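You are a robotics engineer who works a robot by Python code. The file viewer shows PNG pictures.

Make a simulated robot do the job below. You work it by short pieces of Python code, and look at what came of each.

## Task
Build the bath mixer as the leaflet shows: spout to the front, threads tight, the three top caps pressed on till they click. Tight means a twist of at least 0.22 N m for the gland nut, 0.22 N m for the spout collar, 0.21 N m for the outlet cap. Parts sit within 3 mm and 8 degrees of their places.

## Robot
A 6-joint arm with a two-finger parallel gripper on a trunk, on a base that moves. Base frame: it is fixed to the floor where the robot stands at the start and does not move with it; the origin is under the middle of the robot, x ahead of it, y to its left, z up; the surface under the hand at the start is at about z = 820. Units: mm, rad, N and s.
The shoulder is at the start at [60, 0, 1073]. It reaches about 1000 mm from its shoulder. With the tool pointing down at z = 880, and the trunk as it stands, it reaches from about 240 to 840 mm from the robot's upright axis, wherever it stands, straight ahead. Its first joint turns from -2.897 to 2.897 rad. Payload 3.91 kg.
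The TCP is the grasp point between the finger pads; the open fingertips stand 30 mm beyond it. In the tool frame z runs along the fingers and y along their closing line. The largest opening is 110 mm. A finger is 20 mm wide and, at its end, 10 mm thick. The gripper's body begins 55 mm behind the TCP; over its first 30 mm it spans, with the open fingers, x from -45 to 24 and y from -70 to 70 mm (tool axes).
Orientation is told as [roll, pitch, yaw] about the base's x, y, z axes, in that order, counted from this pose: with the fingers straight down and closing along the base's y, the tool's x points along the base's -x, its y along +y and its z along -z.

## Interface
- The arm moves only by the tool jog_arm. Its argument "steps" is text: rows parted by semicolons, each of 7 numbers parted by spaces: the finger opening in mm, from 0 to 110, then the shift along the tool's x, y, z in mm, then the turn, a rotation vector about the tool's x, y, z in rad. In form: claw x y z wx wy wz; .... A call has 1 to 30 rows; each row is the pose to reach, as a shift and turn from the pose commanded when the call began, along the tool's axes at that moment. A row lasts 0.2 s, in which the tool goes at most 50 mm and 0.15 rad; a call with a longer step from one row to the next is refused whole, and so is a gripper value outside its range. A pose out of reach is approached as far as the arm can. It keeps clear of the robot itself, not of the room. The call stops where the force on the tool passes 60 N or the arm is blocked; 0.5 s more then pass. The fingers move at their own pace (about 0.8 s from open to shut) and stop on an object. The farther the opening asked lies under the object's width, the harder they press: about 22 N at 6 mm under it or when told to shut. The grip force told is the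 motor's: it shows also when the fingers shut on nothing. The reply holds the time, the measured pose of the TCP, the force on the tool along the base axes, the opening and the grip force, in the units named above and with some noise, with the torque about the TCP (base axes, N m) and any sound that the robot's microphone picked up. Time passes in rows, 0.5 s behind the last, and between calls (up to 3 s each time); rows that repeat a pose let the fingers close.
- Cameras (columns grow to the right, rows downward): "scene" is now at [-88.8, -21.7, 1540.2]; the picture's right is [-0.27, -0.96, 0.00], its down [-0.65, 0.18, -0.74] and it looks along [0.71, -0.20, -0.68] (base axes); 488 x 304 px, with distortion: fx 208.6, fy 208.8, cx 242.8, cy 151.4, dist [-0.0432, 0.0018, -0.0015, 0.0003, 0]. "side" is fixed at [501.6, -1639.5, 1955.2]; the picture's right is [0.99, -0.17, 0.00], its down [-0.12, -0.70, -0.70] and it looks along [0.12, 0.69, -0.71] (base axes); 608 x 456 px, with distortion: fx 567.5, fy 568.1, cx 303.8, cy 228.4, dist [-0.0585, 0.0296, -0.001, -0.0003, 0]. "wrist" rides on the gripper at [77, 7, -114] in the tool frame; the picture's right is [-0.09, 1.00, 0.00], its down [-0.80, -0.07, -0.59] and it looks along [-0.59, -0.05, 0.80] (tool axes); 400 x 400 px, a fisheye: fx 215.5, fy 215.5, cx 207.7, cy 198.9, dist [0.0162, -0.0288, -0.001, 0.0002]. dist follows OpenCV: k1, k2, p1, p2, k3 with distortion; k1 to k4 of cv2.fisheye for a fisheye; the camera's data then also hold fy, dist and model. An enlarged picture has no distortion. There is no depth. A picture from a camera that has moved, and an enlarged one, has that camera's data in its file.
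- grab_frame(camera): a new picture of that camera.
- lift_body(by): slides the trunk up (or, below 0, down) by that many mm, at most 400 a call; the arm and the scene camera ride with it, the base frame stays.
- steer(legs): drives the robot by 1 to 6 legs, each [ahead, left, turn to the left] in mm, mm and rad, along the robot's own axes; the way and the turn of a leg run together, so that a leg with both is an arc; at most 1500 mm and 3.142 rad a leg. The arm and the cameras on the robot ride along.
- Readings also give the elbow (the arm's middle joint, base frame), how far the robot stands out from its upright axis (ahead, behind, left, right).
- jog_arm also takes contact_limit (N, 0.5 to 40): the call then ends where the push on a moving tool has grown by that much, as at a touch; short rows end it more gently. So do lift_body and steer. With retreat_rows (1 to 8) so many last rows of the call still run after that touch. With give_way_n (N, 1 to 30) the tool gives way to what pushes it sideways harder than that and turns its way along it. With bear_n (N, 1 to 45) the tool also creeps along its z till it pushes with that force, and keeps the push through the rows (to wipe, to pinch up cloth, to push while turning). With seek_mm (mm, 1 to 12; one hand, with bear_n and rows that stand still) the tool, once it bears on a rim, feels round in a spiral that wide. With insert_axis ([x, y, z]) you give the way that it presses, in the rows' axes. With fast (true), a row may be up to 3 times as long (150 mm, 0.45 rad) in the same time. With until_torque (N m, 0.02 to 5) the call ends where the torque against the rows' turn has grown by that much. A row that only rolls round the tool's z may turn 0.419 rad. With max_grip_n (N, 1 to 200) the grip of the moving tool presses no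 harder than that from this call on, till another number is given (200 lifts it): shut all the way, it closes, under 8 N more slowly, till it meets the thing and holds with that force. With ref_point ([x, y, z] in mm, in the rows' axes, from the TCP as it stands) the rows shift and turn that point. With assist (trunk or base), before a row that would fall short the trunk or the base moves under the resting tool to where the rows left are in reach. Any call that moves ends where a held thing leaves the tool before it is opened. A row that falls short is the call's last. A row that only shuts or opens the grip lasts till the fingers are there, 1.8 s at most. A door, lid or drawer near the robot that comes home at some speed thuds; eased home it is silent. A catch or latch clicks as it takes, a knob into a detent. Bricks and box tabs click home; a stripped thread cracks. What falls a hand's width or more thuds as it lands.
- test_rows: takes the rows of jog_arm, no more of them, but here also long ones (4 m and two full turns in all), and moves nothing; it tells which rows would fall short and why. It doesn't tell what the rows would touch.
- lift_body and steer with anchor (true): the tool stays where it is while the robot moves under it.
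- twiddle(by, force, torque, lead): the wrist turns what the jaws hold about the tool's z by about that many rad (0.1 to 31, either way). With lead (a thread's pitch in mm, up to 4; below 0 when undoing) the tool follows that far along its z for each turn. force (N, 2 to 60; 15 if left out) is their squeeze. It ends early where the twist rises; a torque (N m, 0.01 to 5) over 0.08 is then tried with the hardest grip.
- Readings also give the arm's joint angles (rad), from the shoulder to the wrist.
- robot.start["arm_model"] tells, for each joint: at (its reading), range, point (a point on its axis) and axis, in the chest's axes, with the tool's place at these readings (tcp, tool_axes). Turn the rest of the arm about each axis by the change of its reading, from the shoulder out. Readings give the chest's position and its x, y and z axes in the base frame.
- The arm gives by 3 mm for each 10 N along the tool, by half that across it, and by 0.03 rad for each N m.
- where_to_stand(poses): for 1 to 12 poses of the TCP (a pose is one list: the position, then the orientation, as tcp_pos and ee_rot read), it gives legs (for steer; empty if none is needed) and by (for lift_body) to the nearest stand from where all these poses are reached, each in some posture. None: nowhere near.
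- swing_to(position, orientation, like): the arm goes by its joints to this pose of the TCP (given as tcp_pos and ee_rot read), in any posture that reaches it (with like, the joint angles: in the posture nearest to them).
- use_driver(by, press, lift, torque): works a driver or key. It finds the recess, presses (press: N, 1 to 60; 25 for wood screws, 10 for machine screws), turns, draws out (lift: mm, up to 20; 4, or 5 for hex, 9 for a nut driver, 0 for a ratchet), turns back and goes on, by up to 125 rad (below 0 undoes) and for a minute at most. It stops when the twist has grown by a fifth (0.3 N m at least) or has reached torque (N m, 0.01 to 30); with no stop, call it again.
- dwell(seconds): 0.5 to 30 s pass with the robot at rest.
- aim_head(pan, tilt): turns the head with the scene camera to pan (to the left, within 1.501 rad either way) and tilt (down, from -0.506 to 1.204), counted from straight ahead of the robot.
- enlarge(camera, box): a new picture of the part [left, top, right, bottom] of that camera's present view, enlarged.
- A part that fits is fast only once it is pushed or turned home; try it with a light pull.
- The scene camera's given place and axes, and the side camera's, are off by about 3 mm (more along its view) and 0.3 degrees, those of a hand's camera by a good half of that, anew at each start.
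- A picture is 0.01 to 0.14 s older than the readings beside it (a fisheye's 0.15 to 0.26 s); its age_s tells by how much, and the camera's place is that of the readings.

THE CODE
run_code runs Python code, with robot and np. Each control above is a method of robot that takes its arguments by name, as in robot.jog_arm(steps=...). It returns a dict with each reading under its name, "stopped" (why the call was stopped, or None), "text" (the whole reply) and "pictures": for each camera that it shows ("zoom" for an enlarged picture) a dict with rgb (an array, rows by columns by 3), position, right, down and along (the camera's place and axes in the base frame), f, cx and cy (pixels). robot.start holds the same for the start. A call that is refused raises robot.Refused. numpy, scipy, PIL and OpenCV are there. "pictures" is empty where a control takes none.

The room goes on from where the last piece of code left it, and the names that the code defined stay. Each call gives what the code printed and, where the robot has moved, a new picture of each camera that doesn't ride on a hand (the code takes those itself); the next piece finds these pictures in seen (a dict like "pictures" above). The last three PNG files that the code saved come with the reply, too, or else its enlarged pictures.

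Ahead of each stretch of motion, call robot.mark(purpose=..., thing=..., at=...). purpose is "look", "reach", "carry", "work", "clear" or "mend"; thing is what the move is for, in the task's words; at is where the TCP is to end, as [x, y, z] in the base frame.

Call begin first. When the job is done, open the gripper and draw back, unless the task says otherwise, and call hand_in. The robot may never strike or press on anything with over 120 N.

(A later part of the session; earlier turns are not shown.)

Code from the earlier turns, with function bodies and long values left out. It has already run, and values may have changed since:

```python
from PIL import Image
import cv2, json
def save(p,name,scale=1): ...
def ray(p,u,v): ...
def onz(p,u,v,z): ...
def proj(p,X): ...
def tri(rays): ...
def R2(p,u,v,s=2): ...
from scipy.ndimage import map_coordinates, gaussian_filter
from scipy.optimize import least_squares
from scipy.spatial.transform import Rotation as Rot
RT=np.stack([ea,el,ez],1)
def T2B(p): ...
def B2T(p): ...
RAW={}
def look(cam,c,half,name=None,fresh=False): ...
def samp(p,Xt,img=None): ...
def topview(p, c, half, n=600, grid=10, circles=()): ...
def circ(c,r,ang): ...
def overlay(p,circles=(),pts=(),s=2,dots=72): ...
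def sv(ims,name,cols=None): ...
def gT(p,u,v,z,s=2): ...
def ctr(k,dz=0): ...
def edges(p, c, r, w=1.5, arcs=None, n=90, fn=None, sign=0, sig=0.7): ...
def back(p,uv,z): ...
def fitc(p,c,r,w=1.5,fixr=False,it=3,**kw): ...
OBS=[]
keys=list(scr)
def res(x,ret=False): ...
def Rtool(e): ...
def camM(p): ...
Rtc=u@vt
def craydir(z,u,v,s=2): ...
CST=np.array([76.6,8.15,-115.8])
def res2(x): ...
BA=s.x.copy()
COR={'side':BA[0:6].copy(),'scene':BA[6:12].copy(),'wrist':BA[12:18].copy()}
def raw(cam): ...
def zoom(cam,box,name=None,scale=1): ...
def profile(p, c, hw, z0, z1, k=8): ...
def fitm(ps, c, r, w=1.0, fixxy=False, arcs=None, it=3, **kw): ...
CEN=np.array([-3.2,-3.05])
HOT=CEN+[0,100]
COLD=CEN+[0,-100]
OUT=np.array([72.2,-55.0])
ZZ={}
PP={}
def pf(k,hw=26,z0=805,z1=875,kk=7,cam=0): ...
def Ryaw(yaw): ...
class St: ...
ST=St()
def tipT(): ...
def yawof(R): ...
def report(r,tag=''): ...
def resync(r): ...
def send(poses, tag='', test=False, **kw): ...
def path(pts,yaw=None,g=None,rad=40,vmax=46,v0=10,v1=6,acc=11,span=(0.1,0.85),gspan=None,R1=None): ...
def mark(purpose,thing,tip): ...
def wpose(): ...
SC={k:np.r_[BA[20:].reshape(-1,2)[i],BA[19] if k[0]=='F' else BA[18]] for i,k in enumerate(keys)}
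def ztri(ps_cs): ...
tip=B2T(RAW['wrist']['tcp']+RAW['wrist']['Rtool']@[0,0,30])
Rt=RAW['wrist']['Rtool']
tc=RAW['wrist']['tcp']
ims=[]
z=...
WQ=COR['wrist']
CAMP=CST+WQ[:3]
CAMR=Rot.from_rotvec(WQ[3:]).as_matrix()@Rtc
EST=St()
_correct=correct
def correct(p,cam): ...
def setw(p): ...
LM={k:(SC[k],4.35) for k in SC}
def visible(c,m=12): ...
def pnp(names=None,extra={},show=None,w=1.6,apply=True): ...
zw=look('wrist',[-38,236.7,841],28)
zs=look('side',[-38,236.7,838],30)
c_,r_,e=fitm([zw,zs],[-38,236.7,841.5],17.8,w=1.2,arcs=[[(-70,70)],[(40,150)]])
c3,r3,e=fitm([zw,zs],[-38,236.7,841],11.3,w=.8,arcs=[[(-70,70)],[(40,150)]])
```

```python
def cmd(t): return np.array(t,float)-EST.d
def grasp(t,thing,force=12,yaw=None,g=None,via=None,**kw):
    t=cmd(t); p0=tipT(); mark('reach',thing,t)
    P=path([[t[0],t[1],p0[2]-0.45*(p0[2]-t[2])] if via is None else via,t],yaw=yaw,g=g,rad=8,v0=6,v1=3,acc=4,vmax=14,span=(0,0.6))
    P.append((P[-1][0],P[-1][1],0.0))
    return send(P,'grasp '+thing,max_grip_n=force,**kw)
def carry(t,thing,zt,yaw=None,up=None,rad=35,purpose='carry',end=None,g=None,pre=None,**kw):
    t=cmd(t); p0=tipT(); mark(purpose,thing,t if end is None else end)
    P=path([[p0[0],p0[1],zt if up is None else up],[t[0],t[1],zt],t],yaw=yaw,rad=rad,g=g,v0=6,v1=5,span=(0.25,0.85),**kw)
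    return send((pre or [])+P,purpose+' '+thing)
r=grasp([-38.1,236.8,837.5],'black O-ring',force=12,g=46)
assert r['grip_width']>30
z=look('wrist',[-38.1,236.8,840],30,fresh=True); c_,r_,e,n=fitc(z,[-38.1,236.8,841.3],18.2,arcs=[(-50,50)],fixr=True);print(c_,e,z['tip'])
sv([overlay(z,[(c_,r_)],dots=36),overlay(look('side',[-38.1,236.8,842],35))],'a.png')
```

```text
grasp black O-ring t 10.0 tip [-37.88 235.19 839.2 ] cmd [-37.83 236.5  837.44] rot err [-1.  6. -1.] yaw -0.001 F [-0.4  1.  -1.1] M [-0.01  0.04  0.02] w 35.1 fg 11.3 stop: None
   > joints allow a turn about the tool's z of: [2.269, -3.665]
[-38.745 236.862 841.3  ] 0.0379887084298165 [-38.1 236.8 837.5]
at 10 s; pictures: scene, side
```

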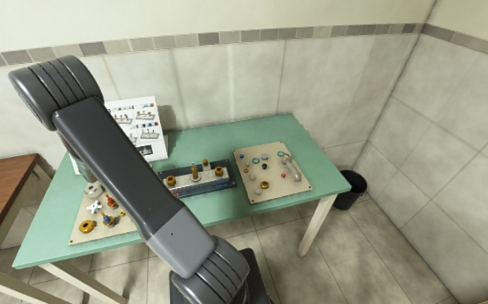

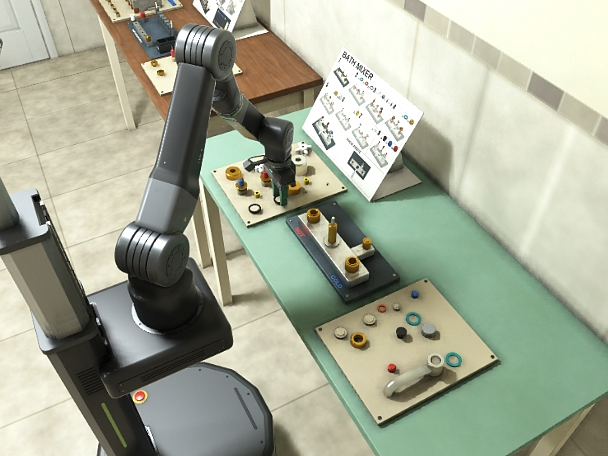

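View /workdir/runs/start0/a.png

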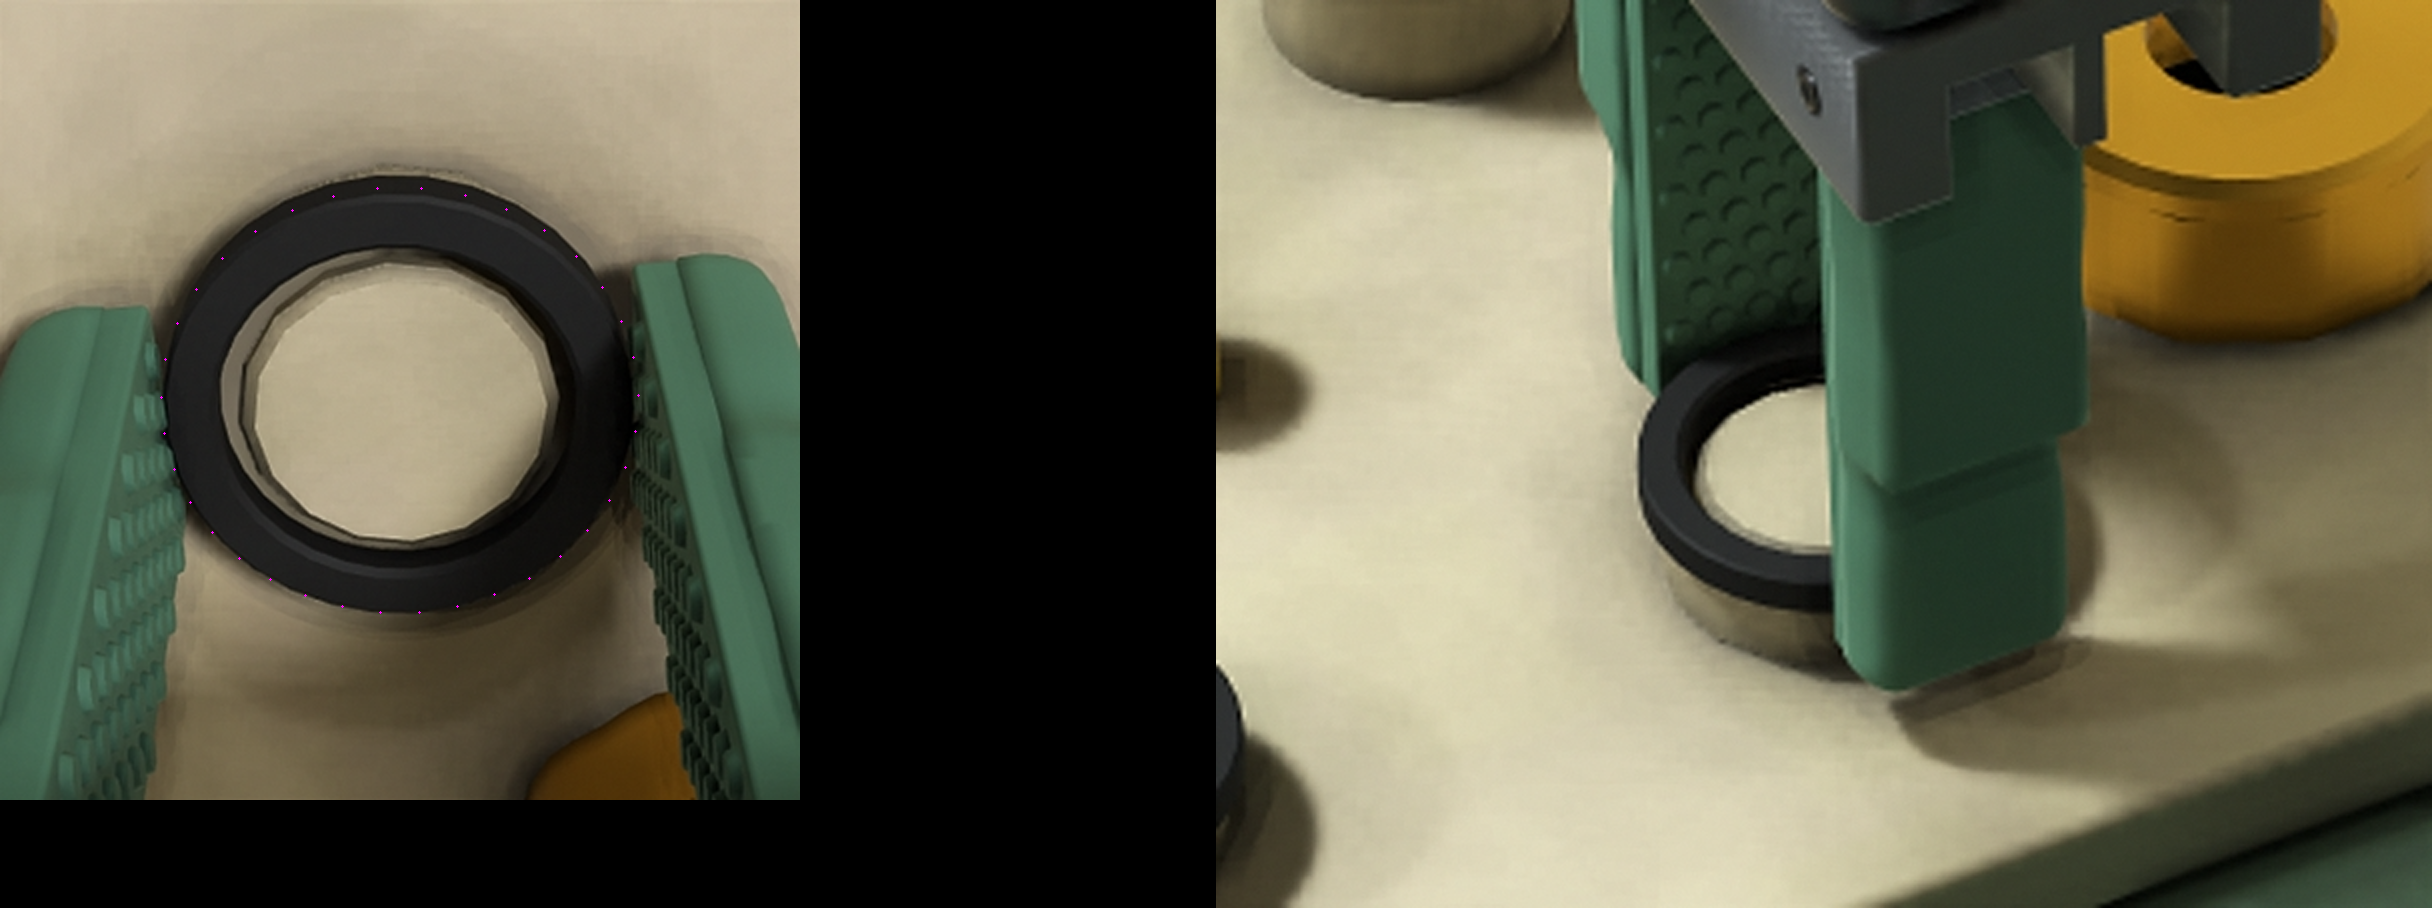

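```python
def sv(ims,name,cols=None):
    if not isinstance(ims,list): ims=[ims]
    cols=cols or len(ims); h=max(i.shape[0] for i in ims); rows=-(-len(ims)//cols)
    R_=[]
    for j in range(rows):
        row=ims[j*cols:(j+1)*cols]; h=max(i.shape[0] for i in row)
        R_.append(np.concatenate([np.pad(i,((0,h-i.shape[0]),(0,0),(0,0))) for i in row],1))
    w=max(x.shape[1] for x in R_); o=np.concatenate([np.pad(x,((0,0),(0,w-x.shape[1]),(0,0))) for x in R_],0)
    k=min(1,1500/max(o.shape[:2]))
    if k<1: o=cv2.resize(o,None,fx=k,fy=k,interpolation=cv2.INTER_AREA)
    Image.fromarray(o).save(name)
def ov(p,circles=(),pts=(),s=1.5,dots=40):
    im=cv2.resize(np.asarray(p['rgb']).astype(np.uint8),None,fx=s,fy=s,interpolation=cv2.INTER_CUBIC)
    for j,(c,r) in enumerate(circles):
        for u,v in (proj(p,T2B(circ(c,r,np.linspace(0,2*np.pi,dots,endpoint=False))))+0.5)*s-0.5: cv2.circle(im,(int(round(u*8)),int(round(v*8))),12,[(255,0,255),(0,255,255),(0,255,0),(255,60,0)][j%4],-1,cv2.LINE_AA,3)
    for q in pts:
        u,v=(proj(p,T2B(q))[0]+0.5)*s-0.5; cv2.drawMarker(im,(int(round(u)),int(round(v))),(255,0,0),0,10,1)
    return im
LM['sp1']=(PP['sp1'],7.98,[(-30,150)]);LM['h1']=(PP['h1'],4.5)
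pnp()
ztip=RAW['wrist']['tip'][2]; hz=841.3-ztip; print('ring top above tips',hz)
r=carry([HOT[0]+0.5,HOT[1],902],'black O-ring',915,end=[*HOT,887.5])
pnp(show='b.png')
tip=RAW['wrist']['tip']; z=look('wrist',tip+[0,0,-5],32)
c1,r1,e,n=fitc(z,tip+[-0.5,0,hz],18.2,arcs=[(-50,50)],fixr=True);print('ring-tip',c1-tip,e)
c2_,r2,e,n=fitc(z,[*HOT,890.5],13,w=1,fixr=True,arcs=[(120,240)]);print('lip',c2_,e)
sv([ov(z,[(c1,r1),([*HOT,890.0],13),([*HOT,886.8],18)]),ov(look('side',[*HOT,895],35),s=1.3)],'a.png')
```

```text
pnp [('A_fr', [0.04, 0.1]), ('F_fl', [-0.35, 0.49]), ('sp1', [-0.05, -0.45])] 
   shift [0.01 0.1  0.74] res 0.13
   true tip [-38.09 236.9  838.24] d [-0.26  0.4   0.8 ] stated [-37.35 235.84 837.58]
ring top above tips 3.05750975665012
carry black O-ring t 12.2 tip [ -2.69  93.57 901.8 ] cmd [ -2.44  96.55 901.2 ] rot err [-1.  6. -1.] yaw -0.001 F [ 0.   0.3 -0.2] M [ 0.01  0.02 -0.01] w 35.1 fg 10.5 stop: None
   > joints allow a turn about the tool's z of: [2.618, -3.316]
  skip F_bl 0.23
pnp [('F_fl', [0.01, 2.11]), ('F_fr', [1.15, 0.4]), ('F_br', [-0.16, 0.38])] 
   shift [ 0.11 -1.68 -0.83] res 0.84
   true tip [ -2.59  95.27 901.17] d [-0.16 -1.28 -0.02] stated [ -3.79  93.11 901.42]
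ring-tip [-0.116  0.067  3.058] 0.02908323647582911
lip [ -3.321  97.796 890.5  ] 0.06938336068909301
at 12 s; pictures: scene, side, b.png, a.png
```

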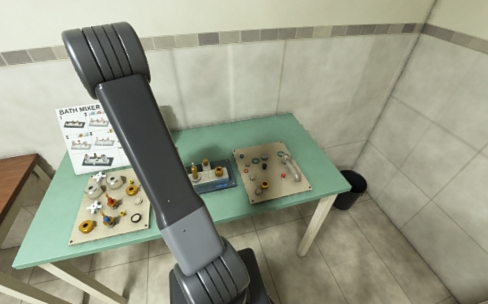

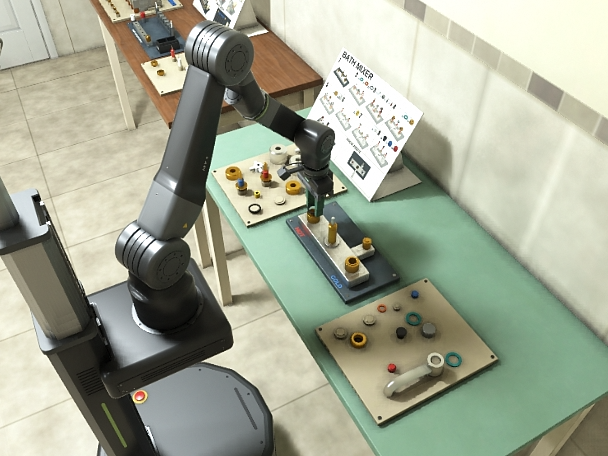

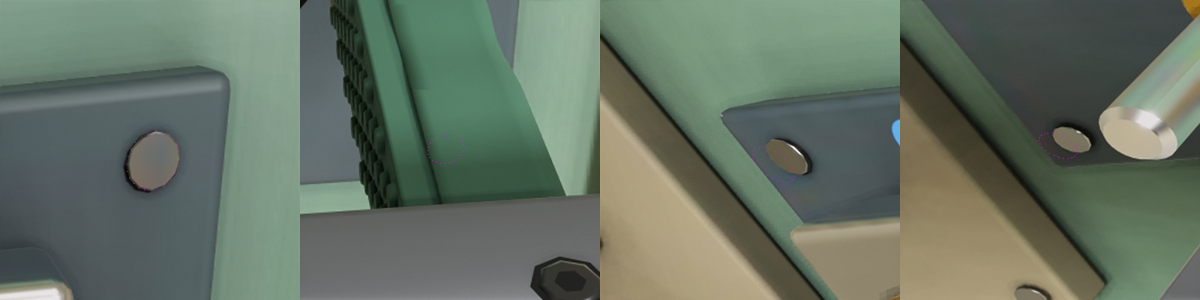

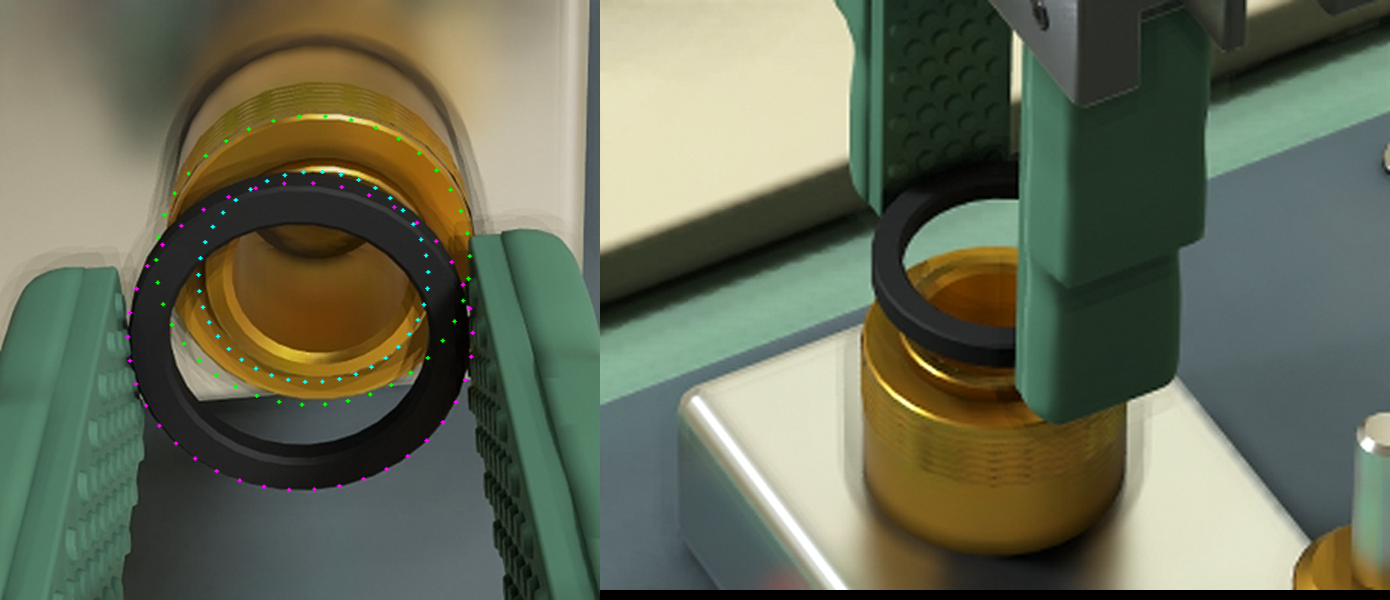

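```python
B_READ=np.array([0.3,1.1,-1.2]);B_STAT=np.array([0.8,1.5,0.3])
def prior():
    r=ST.r; Rm=Rtool(r['ee_rot']); rd=B2T(np.array(r['tcp_pos'])+Rm@[0,0,30])+B_READ
    p=raw('wrist'); e=0.5*rd+0.35*(p['stated_tip']+B_STAT)+0.15*tipT(); EST.d=e-tipT(); setw(p); return e
def coarse(p,c,r,S=3.5,arcs=None,st=0.25):
    c=np.array(c,float); half=r+S+1; n=int(2*half/st)+1; s=np.linspace(-half,half,n); A,L=np.meshgrid(s,s,indexing='ij')
    im=gaussian_filter(samp(p,np.stack([A+c[0],L+c[1],0*A+c[2]],-1)),(1,1,0)); ga,gl=np.gradient(im,axis=(0,1))
    ang=np.linspace(0,360,72,endpoint=False)
    if arcs: ang=ang[np.any([((ang-a0)%360)<=(a1-a0) for a0,a1 in arcs],0)]
    ang=np.radians(ang); o=np.arange(-S,S+1e-6,st); best=np.zeros((len(o),len(o)))
    k=(n-1)/(2*half)
    for t in ang:
        g=np.sqrt(np.linalg.norm(ga*np.cos(t)+gl*np.sin(t),axis=2))
        I,J=np.meshgrid((o+r*np.cos(t)+half)*k,(o+r*np.sin(t)+half)*k,indexing='ij'); best+=map_coordinates(g,[I,J],order=1)
    i,j=np.unravel_index(best.argmax(),best.shape); return c+[o[i],o[j],0],best.max()/np.median(best)
def find(p,c,r,S=3.0,arcs=None,fixr=True,w=0.7):
    c0,q=coarse(p,c,r,S,arcs); c1,r1,e,n=fitc(p,c0,r,w,fixr=fixr,arcs=arcs); return c1,r1,e,q
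def hidden(c,m=6):
    p=RAW['wrist']; x=p['Rtool'].T@(T2B(c)-p['tcp']); g=ST.r['grip_width']/2
    for t in np.linspace(0,1,120):
        q=CAMP+(x-CAMP)*t
        if -55<q[2]<30+m*0.5 and abs(q[0])<12+m and g-m<abs(q[1])<g+(11 if q[2]>5 else 18)+m: return True
    return False
def pnp(names=None,extra={},show=None,S=3.0,drop=(),maxang=58,quiet=False):
    e0=prior(); p=RAW['wrist']; o=p['position']; L={**{k:LM[k] for k in (names or LM)},**extra}; rays=[];ims=[];nm=[]
    for k,(c,r_,*arc) in L.items():
        c=np.array(c,float); dv=T2B(c)-o; ca=-dv[2]/np.linalg.norm(dv)
        if k in drop or not visible(c) or hidden(c) or ca<np.cos(np.radians(maxang)): continue
        z=look('wrist',c,r_+14)
        try: c1,r1,e,q=find(z,c,r_,S,arcs=arc[0] if arc else None)
        except Exception as ex: continue
        im=ov(z,[(c1,r_)],s=0.6,dots=12); cv2.putText(im,k,(5,15),0,0.5,(255,0,0),1); ims.append(im)
        if e>0.2 or q<1.25: print('  skip',k,round(e,2),round(q,2)); continue
        d=T2B(c1)-z['position']; rays.append((T2B(c),d/np.linalg.norm(d))); nm.append((k,(c1-c)[:2].round(2).tolist()))
    if show and ims: sv(ims,show,min(6,len(ims)))
    f=lambda x: np.concatenate([np.cross(P-o-RT@x,d)/0.2 for P,d in rays]+[x/0.8])
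    s=least_squares(f,np.zeros(3),loss='cauchy')
    EST.d=EST.d+s.x; setw(p)
    print('pnp',nm,'\n   shift',s.x.round(2),'res',(np.abs(s.fun[:-3]).max()*0.2).round(2) if rays else None,'true tip',p['tip'].round(2),'d',EST.d.round(2))
    return p['tip']
LM['pin']=(np.r_[CEN,955.3],3.0);LM['nub']=(np.r_[OUT,884.5],5.0)
LM['cold']=(np.r_[COLD,890.5],11.3)
for k,(c,r_) in dict(pin=LM['pin'],nub=LM['nub']).items(): print(k,fitc(look('side',c,25,fresh=True),c,r_,0.7))
tip=pnp(show='b.png')
z=look('wrist',tip+[0,0,-5],32)
c1,r1,e,q=find(z,tip+[0,0,hz],18.2,1.5,arcs=[(-50,50)]);print('ring-tip',c1-tip,e)
zs=look('side',[*HOT,895],35)
sv([ov(z,[(c1,r1),([*HOT,890.0],13),([*HOT,886.8],18)],s=2),ov(zs,[(c1,r1),([*HOT,890.0],13),([*HOT,886.8],18)],s=1.7)],'a.png')
```

```text
pin (array([ -2.919,  -2.699, 955.3  ]), np.float64(3.0004246215147057), 0.05666249438899795, 83)
nub (array([ 72.032, -54.756, 884.5  ]), np.float64(5.160786805002158), 0.04888348332921, 90)
  skip F_fr 0.21 1.56
  skip cold 0.26 1.89
pnp [('F_fl', [-0.01, -0.12]), ('F_br', [-2.45, 4.12]), ('pin', [-1.61, 3.02])] 
   shift [-0.28 -0.4   2.4 ] res 0.57 true tip [ -2.89  94.53 903.49] d [-0.45 -2.02  2.29]
ring-tip [-0.116  0.079  3.058] 0.04821662436658869
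at 12 s; pictures: b.png, a.png
```

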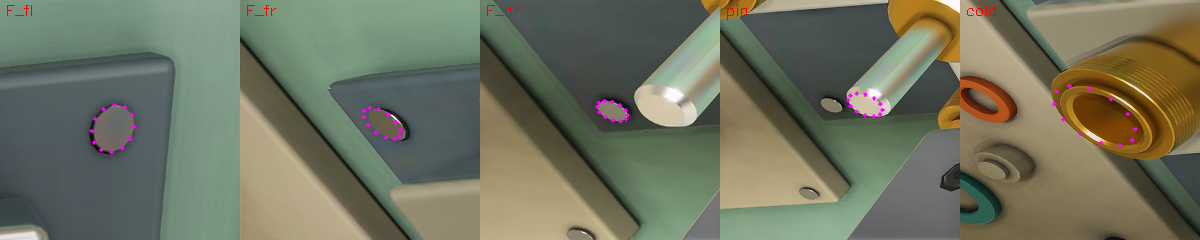

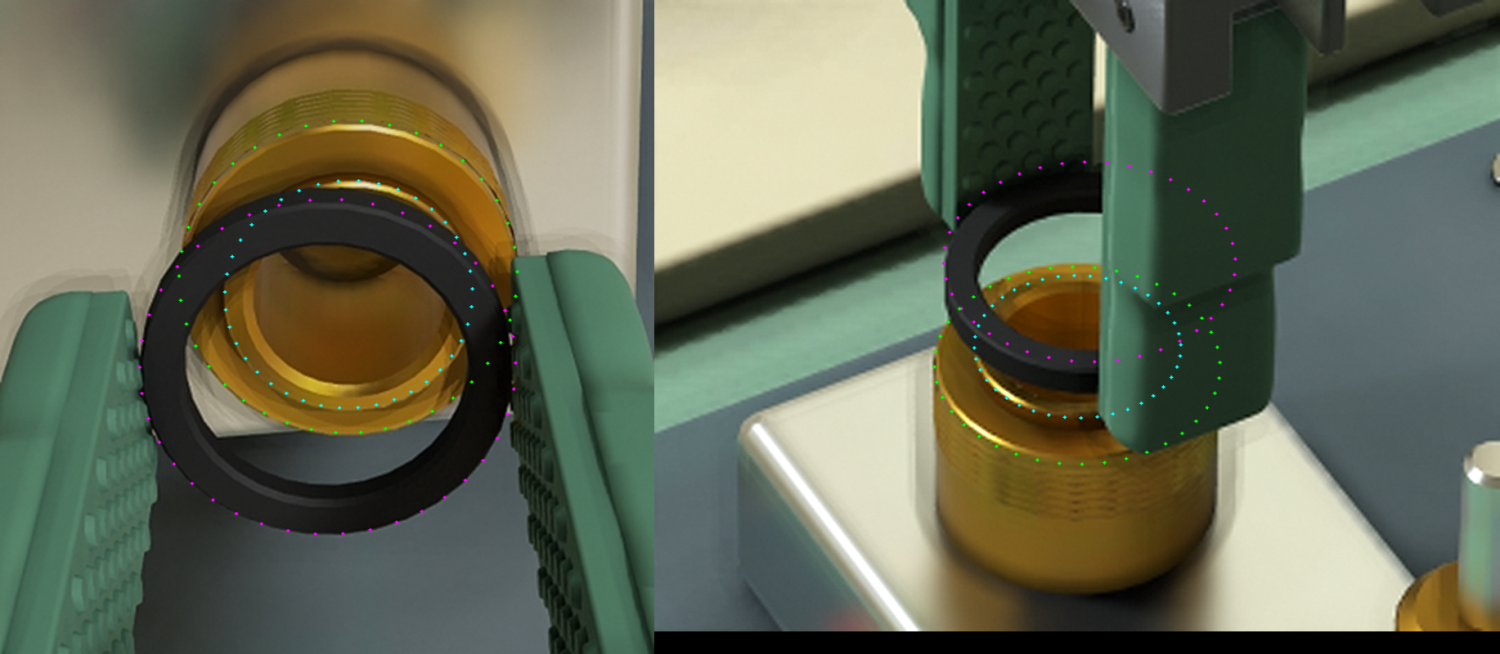

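```python
p=RAW['wrist'];print(p['tip'],p['stated_tip'])
g=35.1/2+0.3
fp=[B2T(p['tcp']+p['Rtool']@[sx*9.6,sy*g,30]) for sx in (-1,1) for sy in (-1,1)]
zs=look('side',[*HOT,900],28); zw=look('wrist',tip+[0,0,-3],28)
ring=(tip+[-0.116,0.08,hz],18.2)
sv([ov(zw,[ring],pts=fp,s=2),ov(zs,[ring],pts=fp,s=1.75)],'a.png')
ims=[]
for k,c,r_ in (('F_fl',SC['F_fl'],4.35),('F_fr',SC['F_fr'],4.35),('F_br',SC['F_br'],4.35),('pin',np.r_[CEN,955.3],3),('flange',np.r_[CEN,869],20),('cold',np.r_[COLD,890.5],12.5),('A_fr',SC['A_fr'],4.35),('or1',[-118.1,236.8,841.3],18.2),('sp1',PP['sp1'],8),('orange',PP['orange'],10.85)):
    try:
        z=look('wrist',c,r_+14); t=topview(z,c,r_+8,n=300,grid=0); cv2.putText(t,k,(5,15),0,0.6,(255,0,0),1); cv2.circle(t,(150,150),int(r_*150/(r_+8)),(255,0,255),1); ims.append(t)
    except Exception as ex: print(k,ex)
sv(ims,'b.png',5)
```

```text
[ -2.889  94.534 903.486] [ -3.793  93.107 901.419]
at 12 s; pictures: a.png, b.png
```

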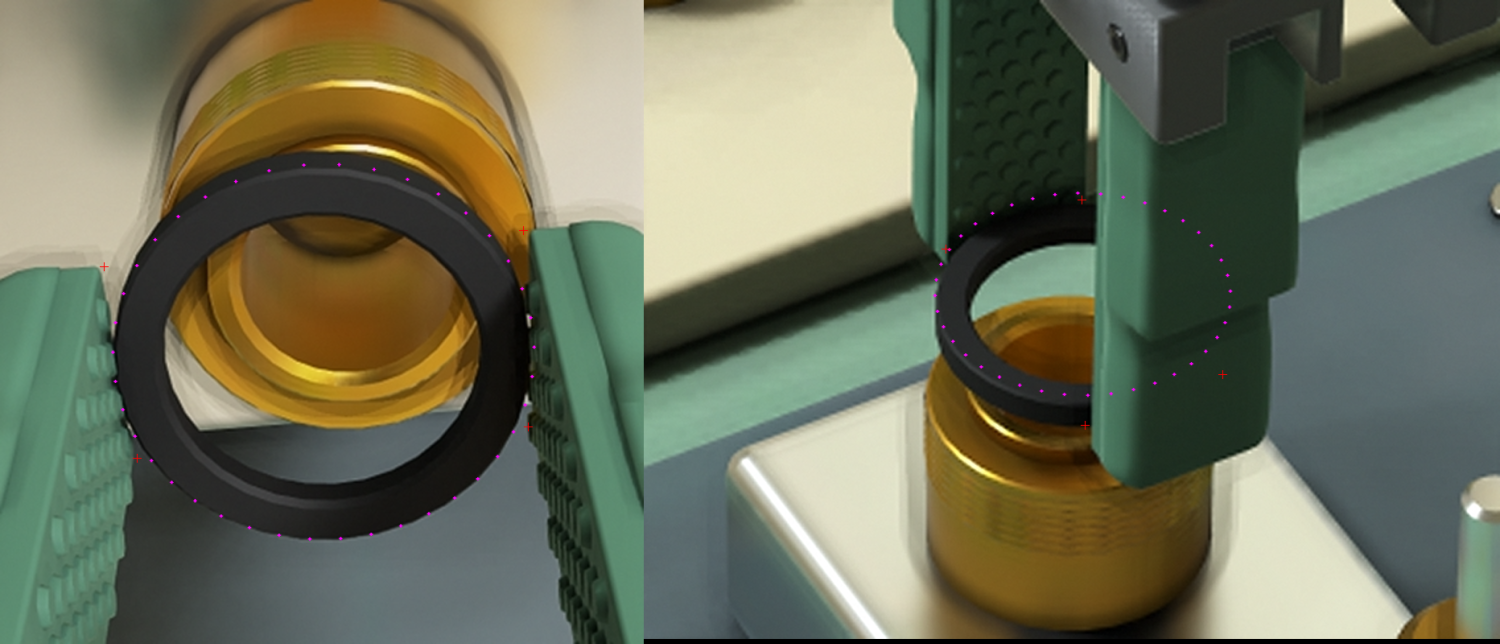

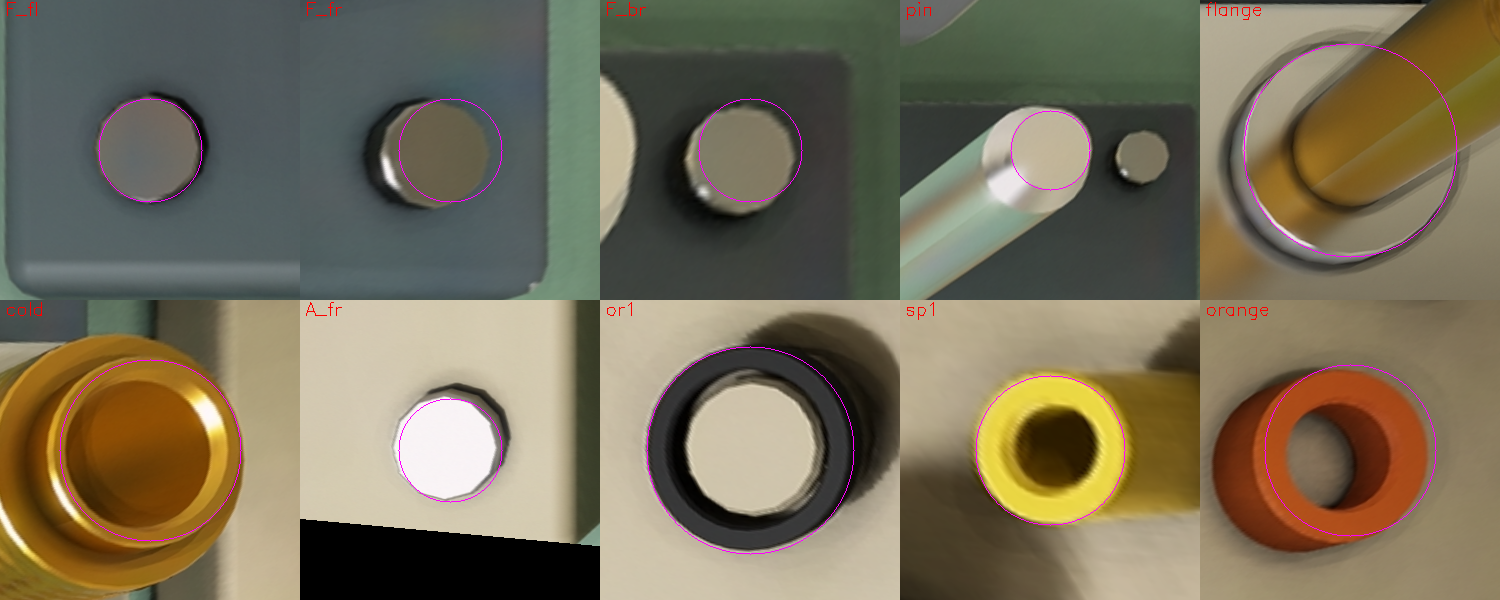

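```python
CAMP=np.array([77.07,5.71,-114.7]); B_READ=np.array([0.9,1.1,-1.4]);B_STAT=np.array([1.4,1.5,-0.3])
def fararc(p,c,h=80):
    d=np.array(c[:2])-B2T(p['position'])[:2]; t=np.degrees(np.arctan2(d[1],d[0])); return [(t-h,t+h)]
LM={k:[SC[k].copy(),4.42,'far'] for k in SC}
LM.update(or1=[np.array([-118.1,236.8,841.2]),18.2,'far'],sp1=[np.array([-86,289.2,845.1]),8.2,'far'],sp2=[np.array([70,274,845.1]),8.2,'far'],
 nut1=[np.array([20.2,264.2,849.8]),9.25,'all'],nut2=[np.array([-111.2,410.7,849.8]),9.25,'all'],h1=[np.array([-30.4,398.2,852.4]),4.5,'all'],h2=[np.array([134.2,413.3,852.4]),4.5,'all'],
 sh1=[np.array([47,417.2,873.3]),9.25,'all'],sh2=[np.array([76.4,338,873.3]),9.25,'all'],
 orange=[PP['orange'].copy(),10.85,'far'],teal1=[PP['teal1'].copy(),18.35,'far'],teal2=[PP['teal2'].copy(),18.35,'far'],grey=[PP['grey'].copy(),15.8,'far'],
 redcap=[PP['redcap'].copy(),5.95,'all'],bluecap=[PP['bluecap'].copy(),5.95,'all'],spout=[PP['spout'].copy(),11.86,'all'],
 pin=[np.r_[CEN,955.3],3.0,'all'],nub=[np.r_[OUT,884.5],5.15,'all'],cold=[np.r_[COLD,886.8],18,'far'])
ims=[];raw('side')
for k,(c,r_,ty) in LM.items():
    z=look('side',c,r_+14)
    c1,r1,e,q=find(z,c,r_,1.5,arcs=fararc(z,c) if ty=='far' else None)
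    print(k,(c1-c)[:2].round(2),round(e,2),round(q,2),end=' | ')
    im=ov(z,[(c1,r_)],s=0.4,dots=12); cv2.putText(im,k,(5,15),0,0.5,(255,0,0),1); ims.append(im); LM[k].append(c1)
sv(ims,'a.png',6)
```

```text
A_fl [-0.1   0.16] 0.07 2.46 | A_bl [1.33 1.17] 0.14 1.12 | A_br [-0.06  0.72] 0.04 2.37 | A_fr [-0.04  0.06] 0.04 2.55 | F_fl [-0.19 -0.15] 0.09 2.24 | F_bl [-0.19 -0.06] 0.1 2.3 | F_fr [-0.3  -0.28] 0.11 2.1 | B_fl [-0.2  -0.37] 0.12 1.65 | B_bl [-0.09  0.27] 0.12 1.55 | B_br [0.15 0.07] 0.07 1.73 | B_fr [ 0.06 -0.07] 0.05 2.07 | F_br [-0.19 -0.17] 0.08 2.7 | or1 [-0.12 -0.13] 0.08 2.62 | sp1 [ 0.   -0.06] 0.07 2.15 | sp2 [-1.16  0.67] 0.12 1.16 | nut1 [-0.12 -0.02] 0.04 2.49 | nut2 [ 0.09 -0.12] 0.04 2.34 | h1 [-0.99 -1.25] 0.06 3.22 | h2 [ 0.44 -1.62] 0.19 1.16 | sh1 [-0.25 -0.03] 0.05 2.48 | sh2 [-0.16 -0.  ] 0.05 2.08 | orange [-0.13 -0.09] 0.03 1.99 | teal1 [-0.1  -0.05] 0.05 1.76 | teal2 [-0.04 -0.16] 0.03 1.87 | grey [-0.04 -0.06] 0.04 2.09 | redcap [-0.04 -0.1 ] 0.03 1.76 | bluecap [0.01 0.01] 0.05 1.59 | spout [-0.2   0.46] 0.1 2.12 | pin [0.27 0.35] 0.05 1.77 | nub [-0.16  0.25] 0.05 1.76 | cold [0.28 0.33] 0.05 2.02 |
at 12 s; pictures: a.png
```

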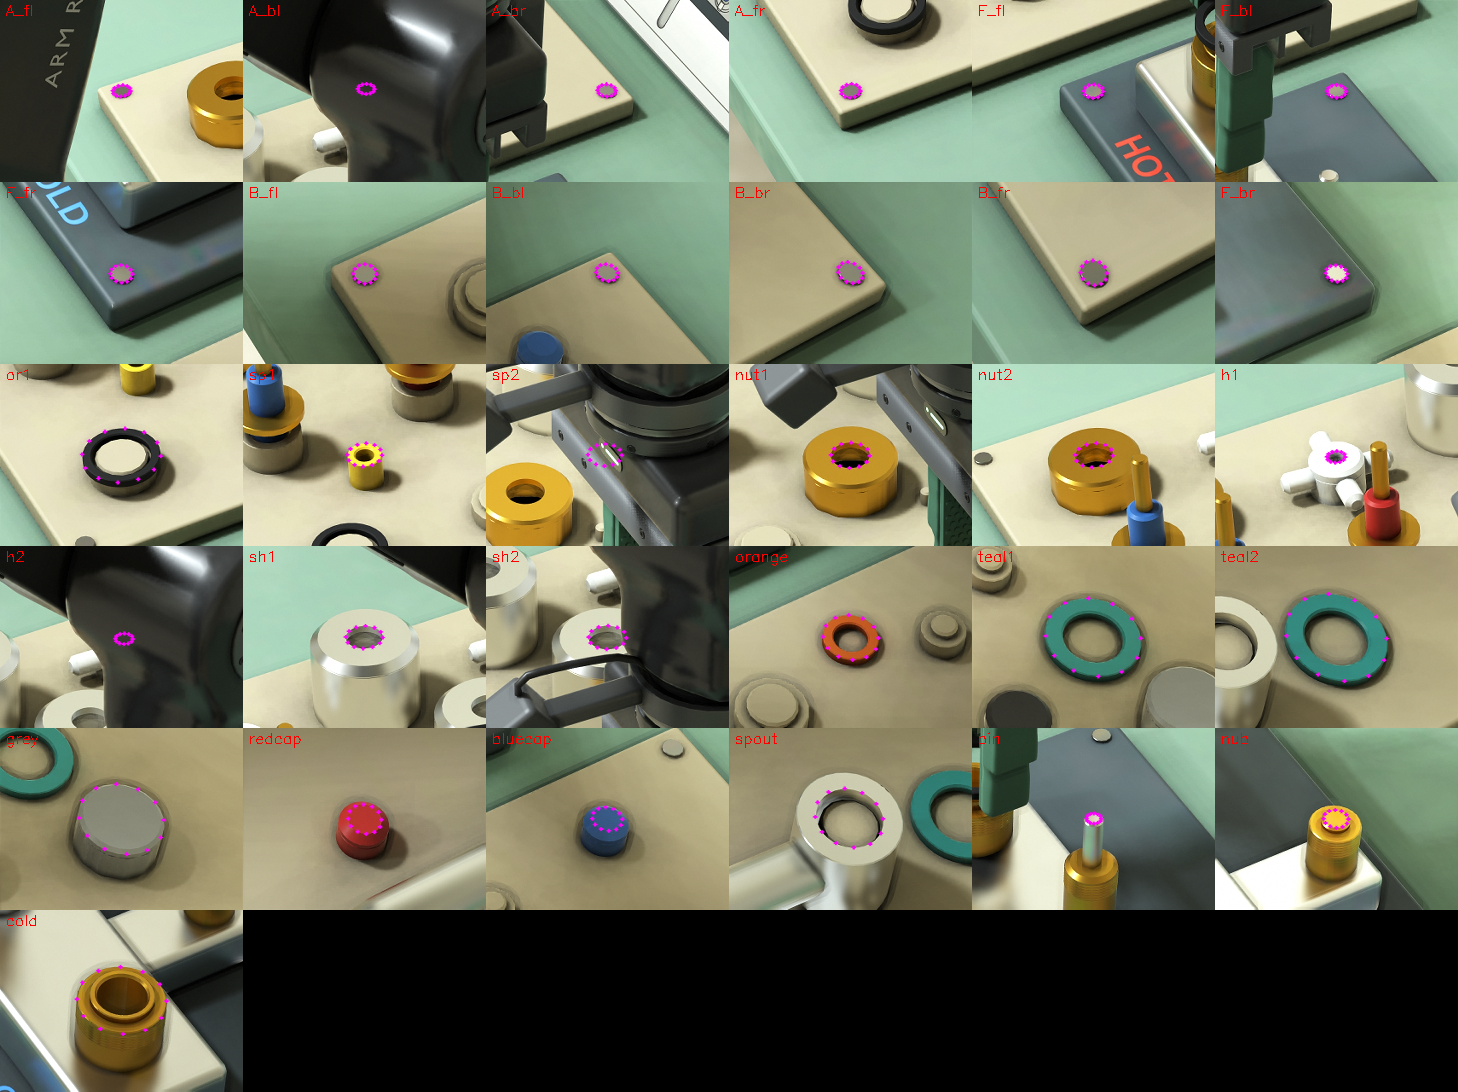

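```python
for k in LM: LM[k]=LM[k][:3]
CEN=np.array([-3.1,-3.05]);HOT=CEN+[0,100];COLD=CEN+[0,-100];OUT=np.array([72.0,-54.9])
LM['pin'][0]=np.r_[CEN,955.6];LM['cold'][0]=np.r_[COLD,887.1];LM['nub'][0]=np.r_[OUT,884.6]
del LM['h2'],LM['sp2']
def respmap(p,c,r,S,arcs,st=0.25):
    half=r+S+1; n=int(2*half/st)+1; s=np.linspace(-half,half,n); A,L=np.meshgrid(s,s,indexing='ij')
    im=gaussian_filter(samp(p,np.stack([A+c[0],L+c[1],0*A+c[2]],-1)),(1.3,1.3,0)); ga,gl=np.gradient(im,axis=(0,1))
    ang=np.linspace(0,360,48,endpoint=False)
    if arcs: ang=ang[np.any([((ang-a0)%360)<=(a1-a0) for a0,a1 in arcs],0)]
    o=np.arange(-S,S+1e-6,st); best=np.zeros((len(o),len(o))); k=(n-1)/(2*half)
    for t in np.radians(ang):
        g=np.sqrt(np.linalg.norm(ga*np.cos(t)+gl*np.sin(t),axis=2)+0.3)
        I,J=np.meshgrid((o+r*np.cos(t)+half)*k,(o+r*np.sin(t)+half)*k,indexing='ij'); best+=map_coordinates(g,[I,J],order=1)
    return best/np.median(best)-1
def pnp(extra={},show=None,drop=(),maxang=56,S=7):
    e0=prior(); p=RAW['wrist']; o=B2T(p['position']); L={**LM,**extra}; items=[]
    for k,(c,r_,ty) in L.items():
        c=np.array(c,float); dv=c-o; ca=-dv[2]/np.linalg.norm(dv)
        if k in drop or not visible(c,8) or hidden(c,4) or ca<np.cos(np.radians(maxang)): continue
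        try: z=look('wrist',c,r_+16)
        except Exception: continue
        arcs=fararc(z,c) if (ty=='far' and ca<0.985) else (ty if isinstance(ty,list) else None)
        items.append((k,c,r_,z,arcs,respmap(z,c,r_,S,arcs),dv))
    g=np.arange(-3.5,3.51,0.25); X=np.stack(np.meshgrid(g,g,g,indexing='ij'),-1).reshape(-1,3); sc=-0.02*(X**2).sum(1)
    pred=lambda x,dv: -x[...,:2]+x[...,2:3]*dv[:2]/dv[2]
    for k,c,r_,z,arcs,m,dv in items: sc+=map_coordinates(np.minimum(m,1.2),((pred(X,dv)+S)/0.25).T,order=1)
    x=X[sc.argmax()]; use=[];ims=[]
    for k,c,r_,z,arcs,m,dv in items:
        off=pred(x,dv); q=map_coordinates(m,((off+S)/0.25)[:,None],order=1)[0]
        try: c1,r1,e,n=fitc(z,c+[*off,0],r_,0.8,fixr=True,arcs=arcs)
        except Exception: continue
        ok=e<0.17 and q>0.25
        im=ov(z,[(c1,r_)],s=0.55,dots=12); cv2.putText(im,k+('' if ok else ' X'),(5,15),0,0.5,(255,0,0),1); ims.append(im)
        if ok: use.append((k,(c1-c)[:2],dv))
    if show and ims: sv(ims,show,min(7,len(ims)))
    f=lambda x: np.concatenate([(pred(x,dv)-off)/(0.12+0.12*np.linalg.norm(dv[:2])/abs(dv[2])) for k,off,dv in use]+[x/1.0])
    s=least_squares(f,x,loss='cauchy'); EST.d=EST.d+s.x; setw(p)
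    sd=np.sqrt(np.diag(np.linalg.inv(s.jac.T@s.jac)))
    print('pnp',' '.join('%s(%.1f %.1f)'%(k,*(off-pred(s.x,dv))) for k,off,dv in use),'\n   shift',s.x.round(2),'sd',sd.round(2),'true tip',p['tip'].round(2),'d',EST.d.round(2))
    return p['tip'].copy()
hz=3.65
tip=pnp(show='b.png')
z=look('wrist',tip+[0,0,-5],32)
c1,r1,e,q=find(z,tip+[0,0,hz],18.2,1.5,arcs=[(-50,50)]);print('ring-tip',c1-tip,e)
c2_,r2,e,q=find(z,[*HOT,886.8],18,1.0,arcs=[(-35,35),(120,240)]);print('seat',c2_,e)
zs=look('side',[*HOT,895],30)
sv([ov(z,[(c1,r1),([*HOT,890.0],13),([*HOT,886.8],18)],s=2),ov(zs,[(c1,r1),([*HOT,890.0],13),([*HOT,886.8],18)],s=1.7)],'a.png')
```

```text
pnp F_fl(0.0 -0.1) F_fr(-0.3 0.8) F_br(-0.5 0.2) nut1(0.4 0.1) pin(0.1 -0.4) cold(-0.0 0.0) 
   shift [ 0.01 -0.54  1.59] sd [0.14 0.17 0.18] true tip [ -2.09  94.39 902.36] d [ 0.35 -2.16  1.16]
ring-tip [-0.342  0.106  3.65 ] 0.027721562545265144
seat [ -2.681  97.044 886.8  ] 0.0820094899671382
at 12 s; pictures: b.png, a.png
```

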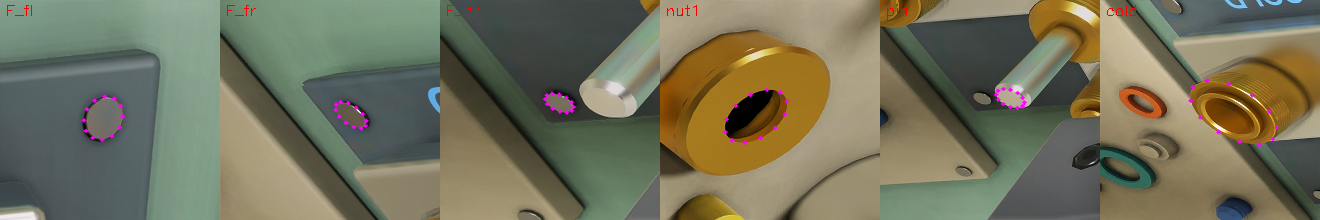

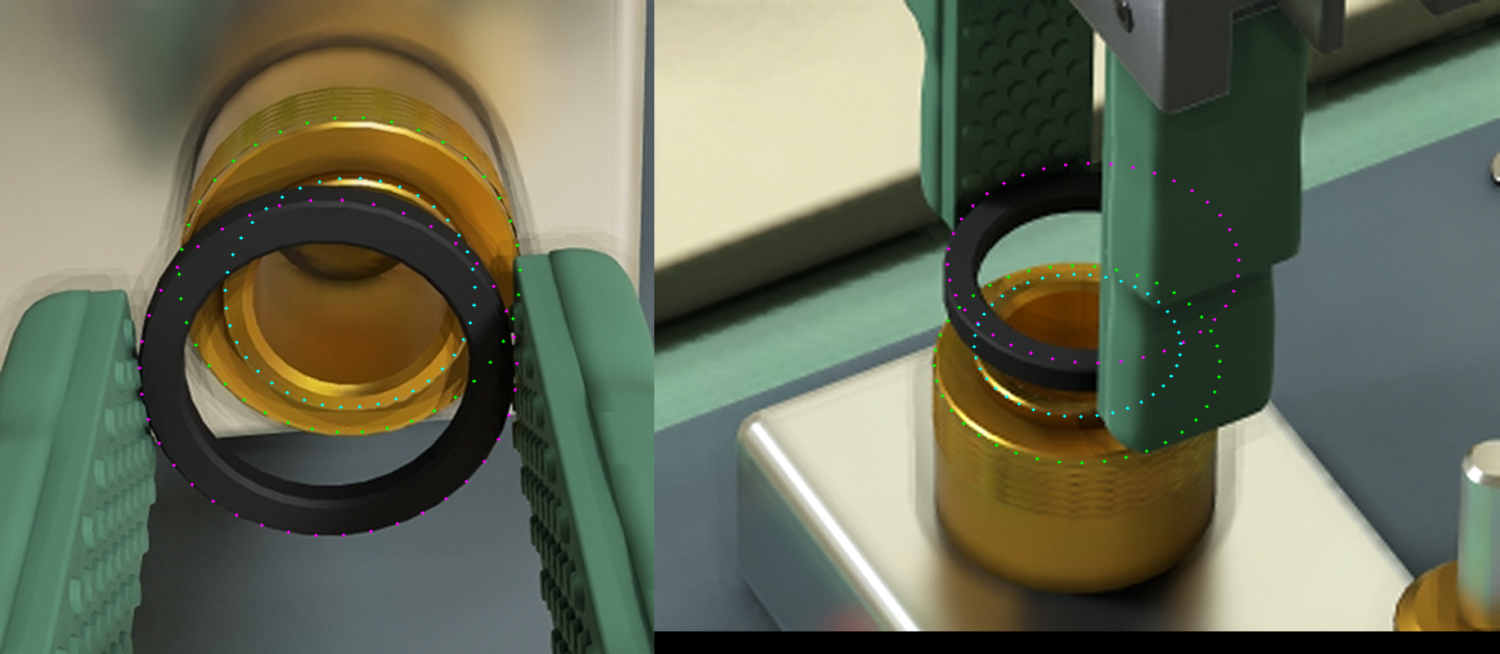

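```python
def step(dv,tag,n=None,g=None,yaw=None,**kw):
    p0=tipT(); dv=np.array(dv,float); n=n or max(2,int(np.ceil(np.linalg.norm(dv)/5)))
    R=ST.R if yaw is None else Ryaw(yaw); g=ST.g if g is None else g
    P=[]
    for i in range(1,n+1):
        u=i/n; w=min(1,u*1.5); P.append((p0+[dv[0]*w,dv[1]*w,dv[2]*(1-(1-u)**1.5)],R,g))
    return send(P,tag,**kw)
mark('carry','black O-ring',[*HOT,887.5])
r=step([-0.9,2.5,-9.5],'lower')
tip=pnp()
z=look('wrist',tip+[0,0,-2],30)
c1,r1,e,q=find(z,tip+[0,0,hz],18.2,1.5,arcs=[(-50,50)]);print('ring',c1,c1-tip,e)
zs=look('side',[*HOT,890],28)
sv([ov(z,[(c1,r1),([*HOT,890.0],13),([*HOT,886.8],18)],s=2),ov(zs,[(c1,r1),([*HOT,890.0],13),([*HOT,886.8],18)],s=1.7)],'a.png')
```

```text
lower t 12.9 tip [ -4.01  97.5  892.8 ] cmd [ -3.34  99.05 891.7 ] rot err [-1.  6.  1.] yaw 0.001 F [0.2 0.  0.1] M [ 0.   -0.02  0.02] w 35.1 fg 10.8 stop: None
   > joints allow a turn about the tool's z of: [2.618, -3.316]
pnp F_fl(-0.0 -0.0) nut1(0.2 0.0) cold(-0.1 1.6) 
   shift [ 0.54 -0.72  1.33] sd [0.17 0.21 0.41] true tip [ -2.22  97.97 892.58] d [ 1.12 -1.08  0.88]
ring [ -2.601  98.009 896.233] [-0.382  0.036  3.65 ] 0.03503548522634148
at 13 s; pictures: scene, side, a.png
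```

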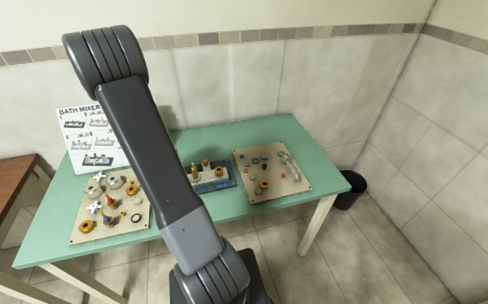

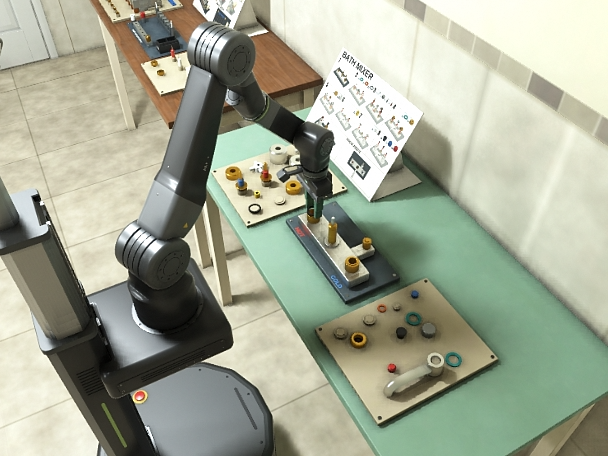

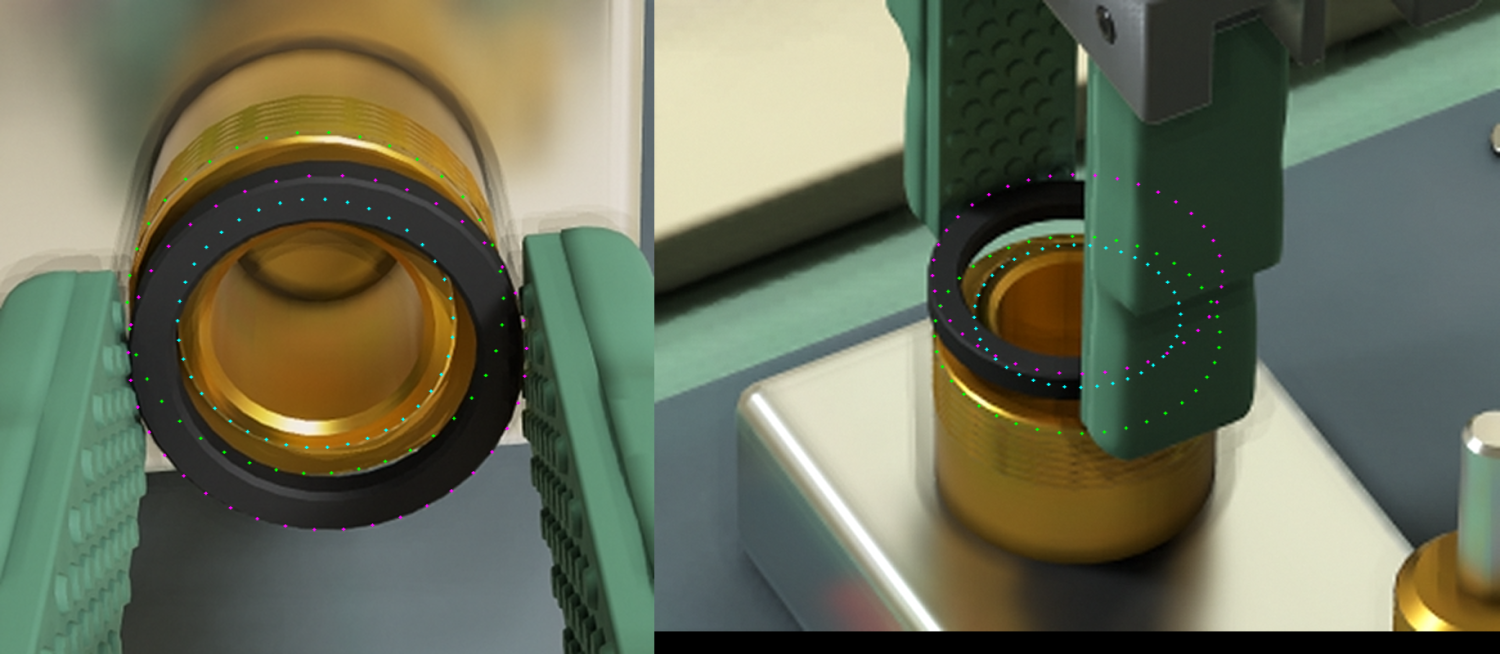

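```python
def touch(dv,depth,tag,lim=4,st=2.0,lat_over=2.0,**kw):
    p0=tipT(); n=int(np.ceil(depth/st)); P=[]
    for i in range(1,n+1):
        d=depth*i/n; w=min(1,d/lat_over); P.append((p0+[dv[0]*w,dv[1]*w,-d],ST.R,ST.g))
    return send(P,tag,contact_limit=lim,**kw)
r=touch([-0.6,-0.8],7,'seat ring',lim=4,st=1.5,lat_over=1.5)
tip=pnp()
z=look('wrist',tip+[0,0,-2],30)
c1,r1,e,q=find(z,tip+[0,0,hz],18.2,1.5,arcs=[(-50,50)]);print('ring',c1,c1-tip,e)
zs=look('side',[*HOT,890],28)
sv([ov(z,[(c1,r1),([*HOT,890.0],13)],s=2),ov(zs,[(c1,r1),([*HOT,890.0],13)],s=1.7)],'a.png')
```

```text
seat ring t 14.1 tip [ -5.12  97.91 889.9 ] cmd [ -5.12  97.91 889.9 ] rot err [0. 0. 0.] yaw 0.000 F [-0.  -0.1 -0.8] M [ 0.01 -0.01 -0.01] w 35.1 fg 10.7 stop: stopped in row 3: the force on the tool changed by as much as was asked; the commanded pose now lies on the row's line, as far along as the tool got
   > joints allow a turn about the tool's z of: [2.618, -3.316]
   > stopped in row 3: the force on the tool changed by as much as was asked; the commanded pose now lies on the row's line, as far along as the tool got
pnp F_fl(-0.1 0.0) nut1(0.2 -0.0) 
   shift [ 1.29 -0.43 -1.48] sd [0.21 0.22 0.43] true tip [ -2.19  97.9  887.83] d [ 2.93 -0.01 -2.07]
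ring [ -2.554  97.955 891.482] [-0.365  0.055  3.65 ] 0.020889681562074713
at 14 s; pictures: scene, side, a.png
```

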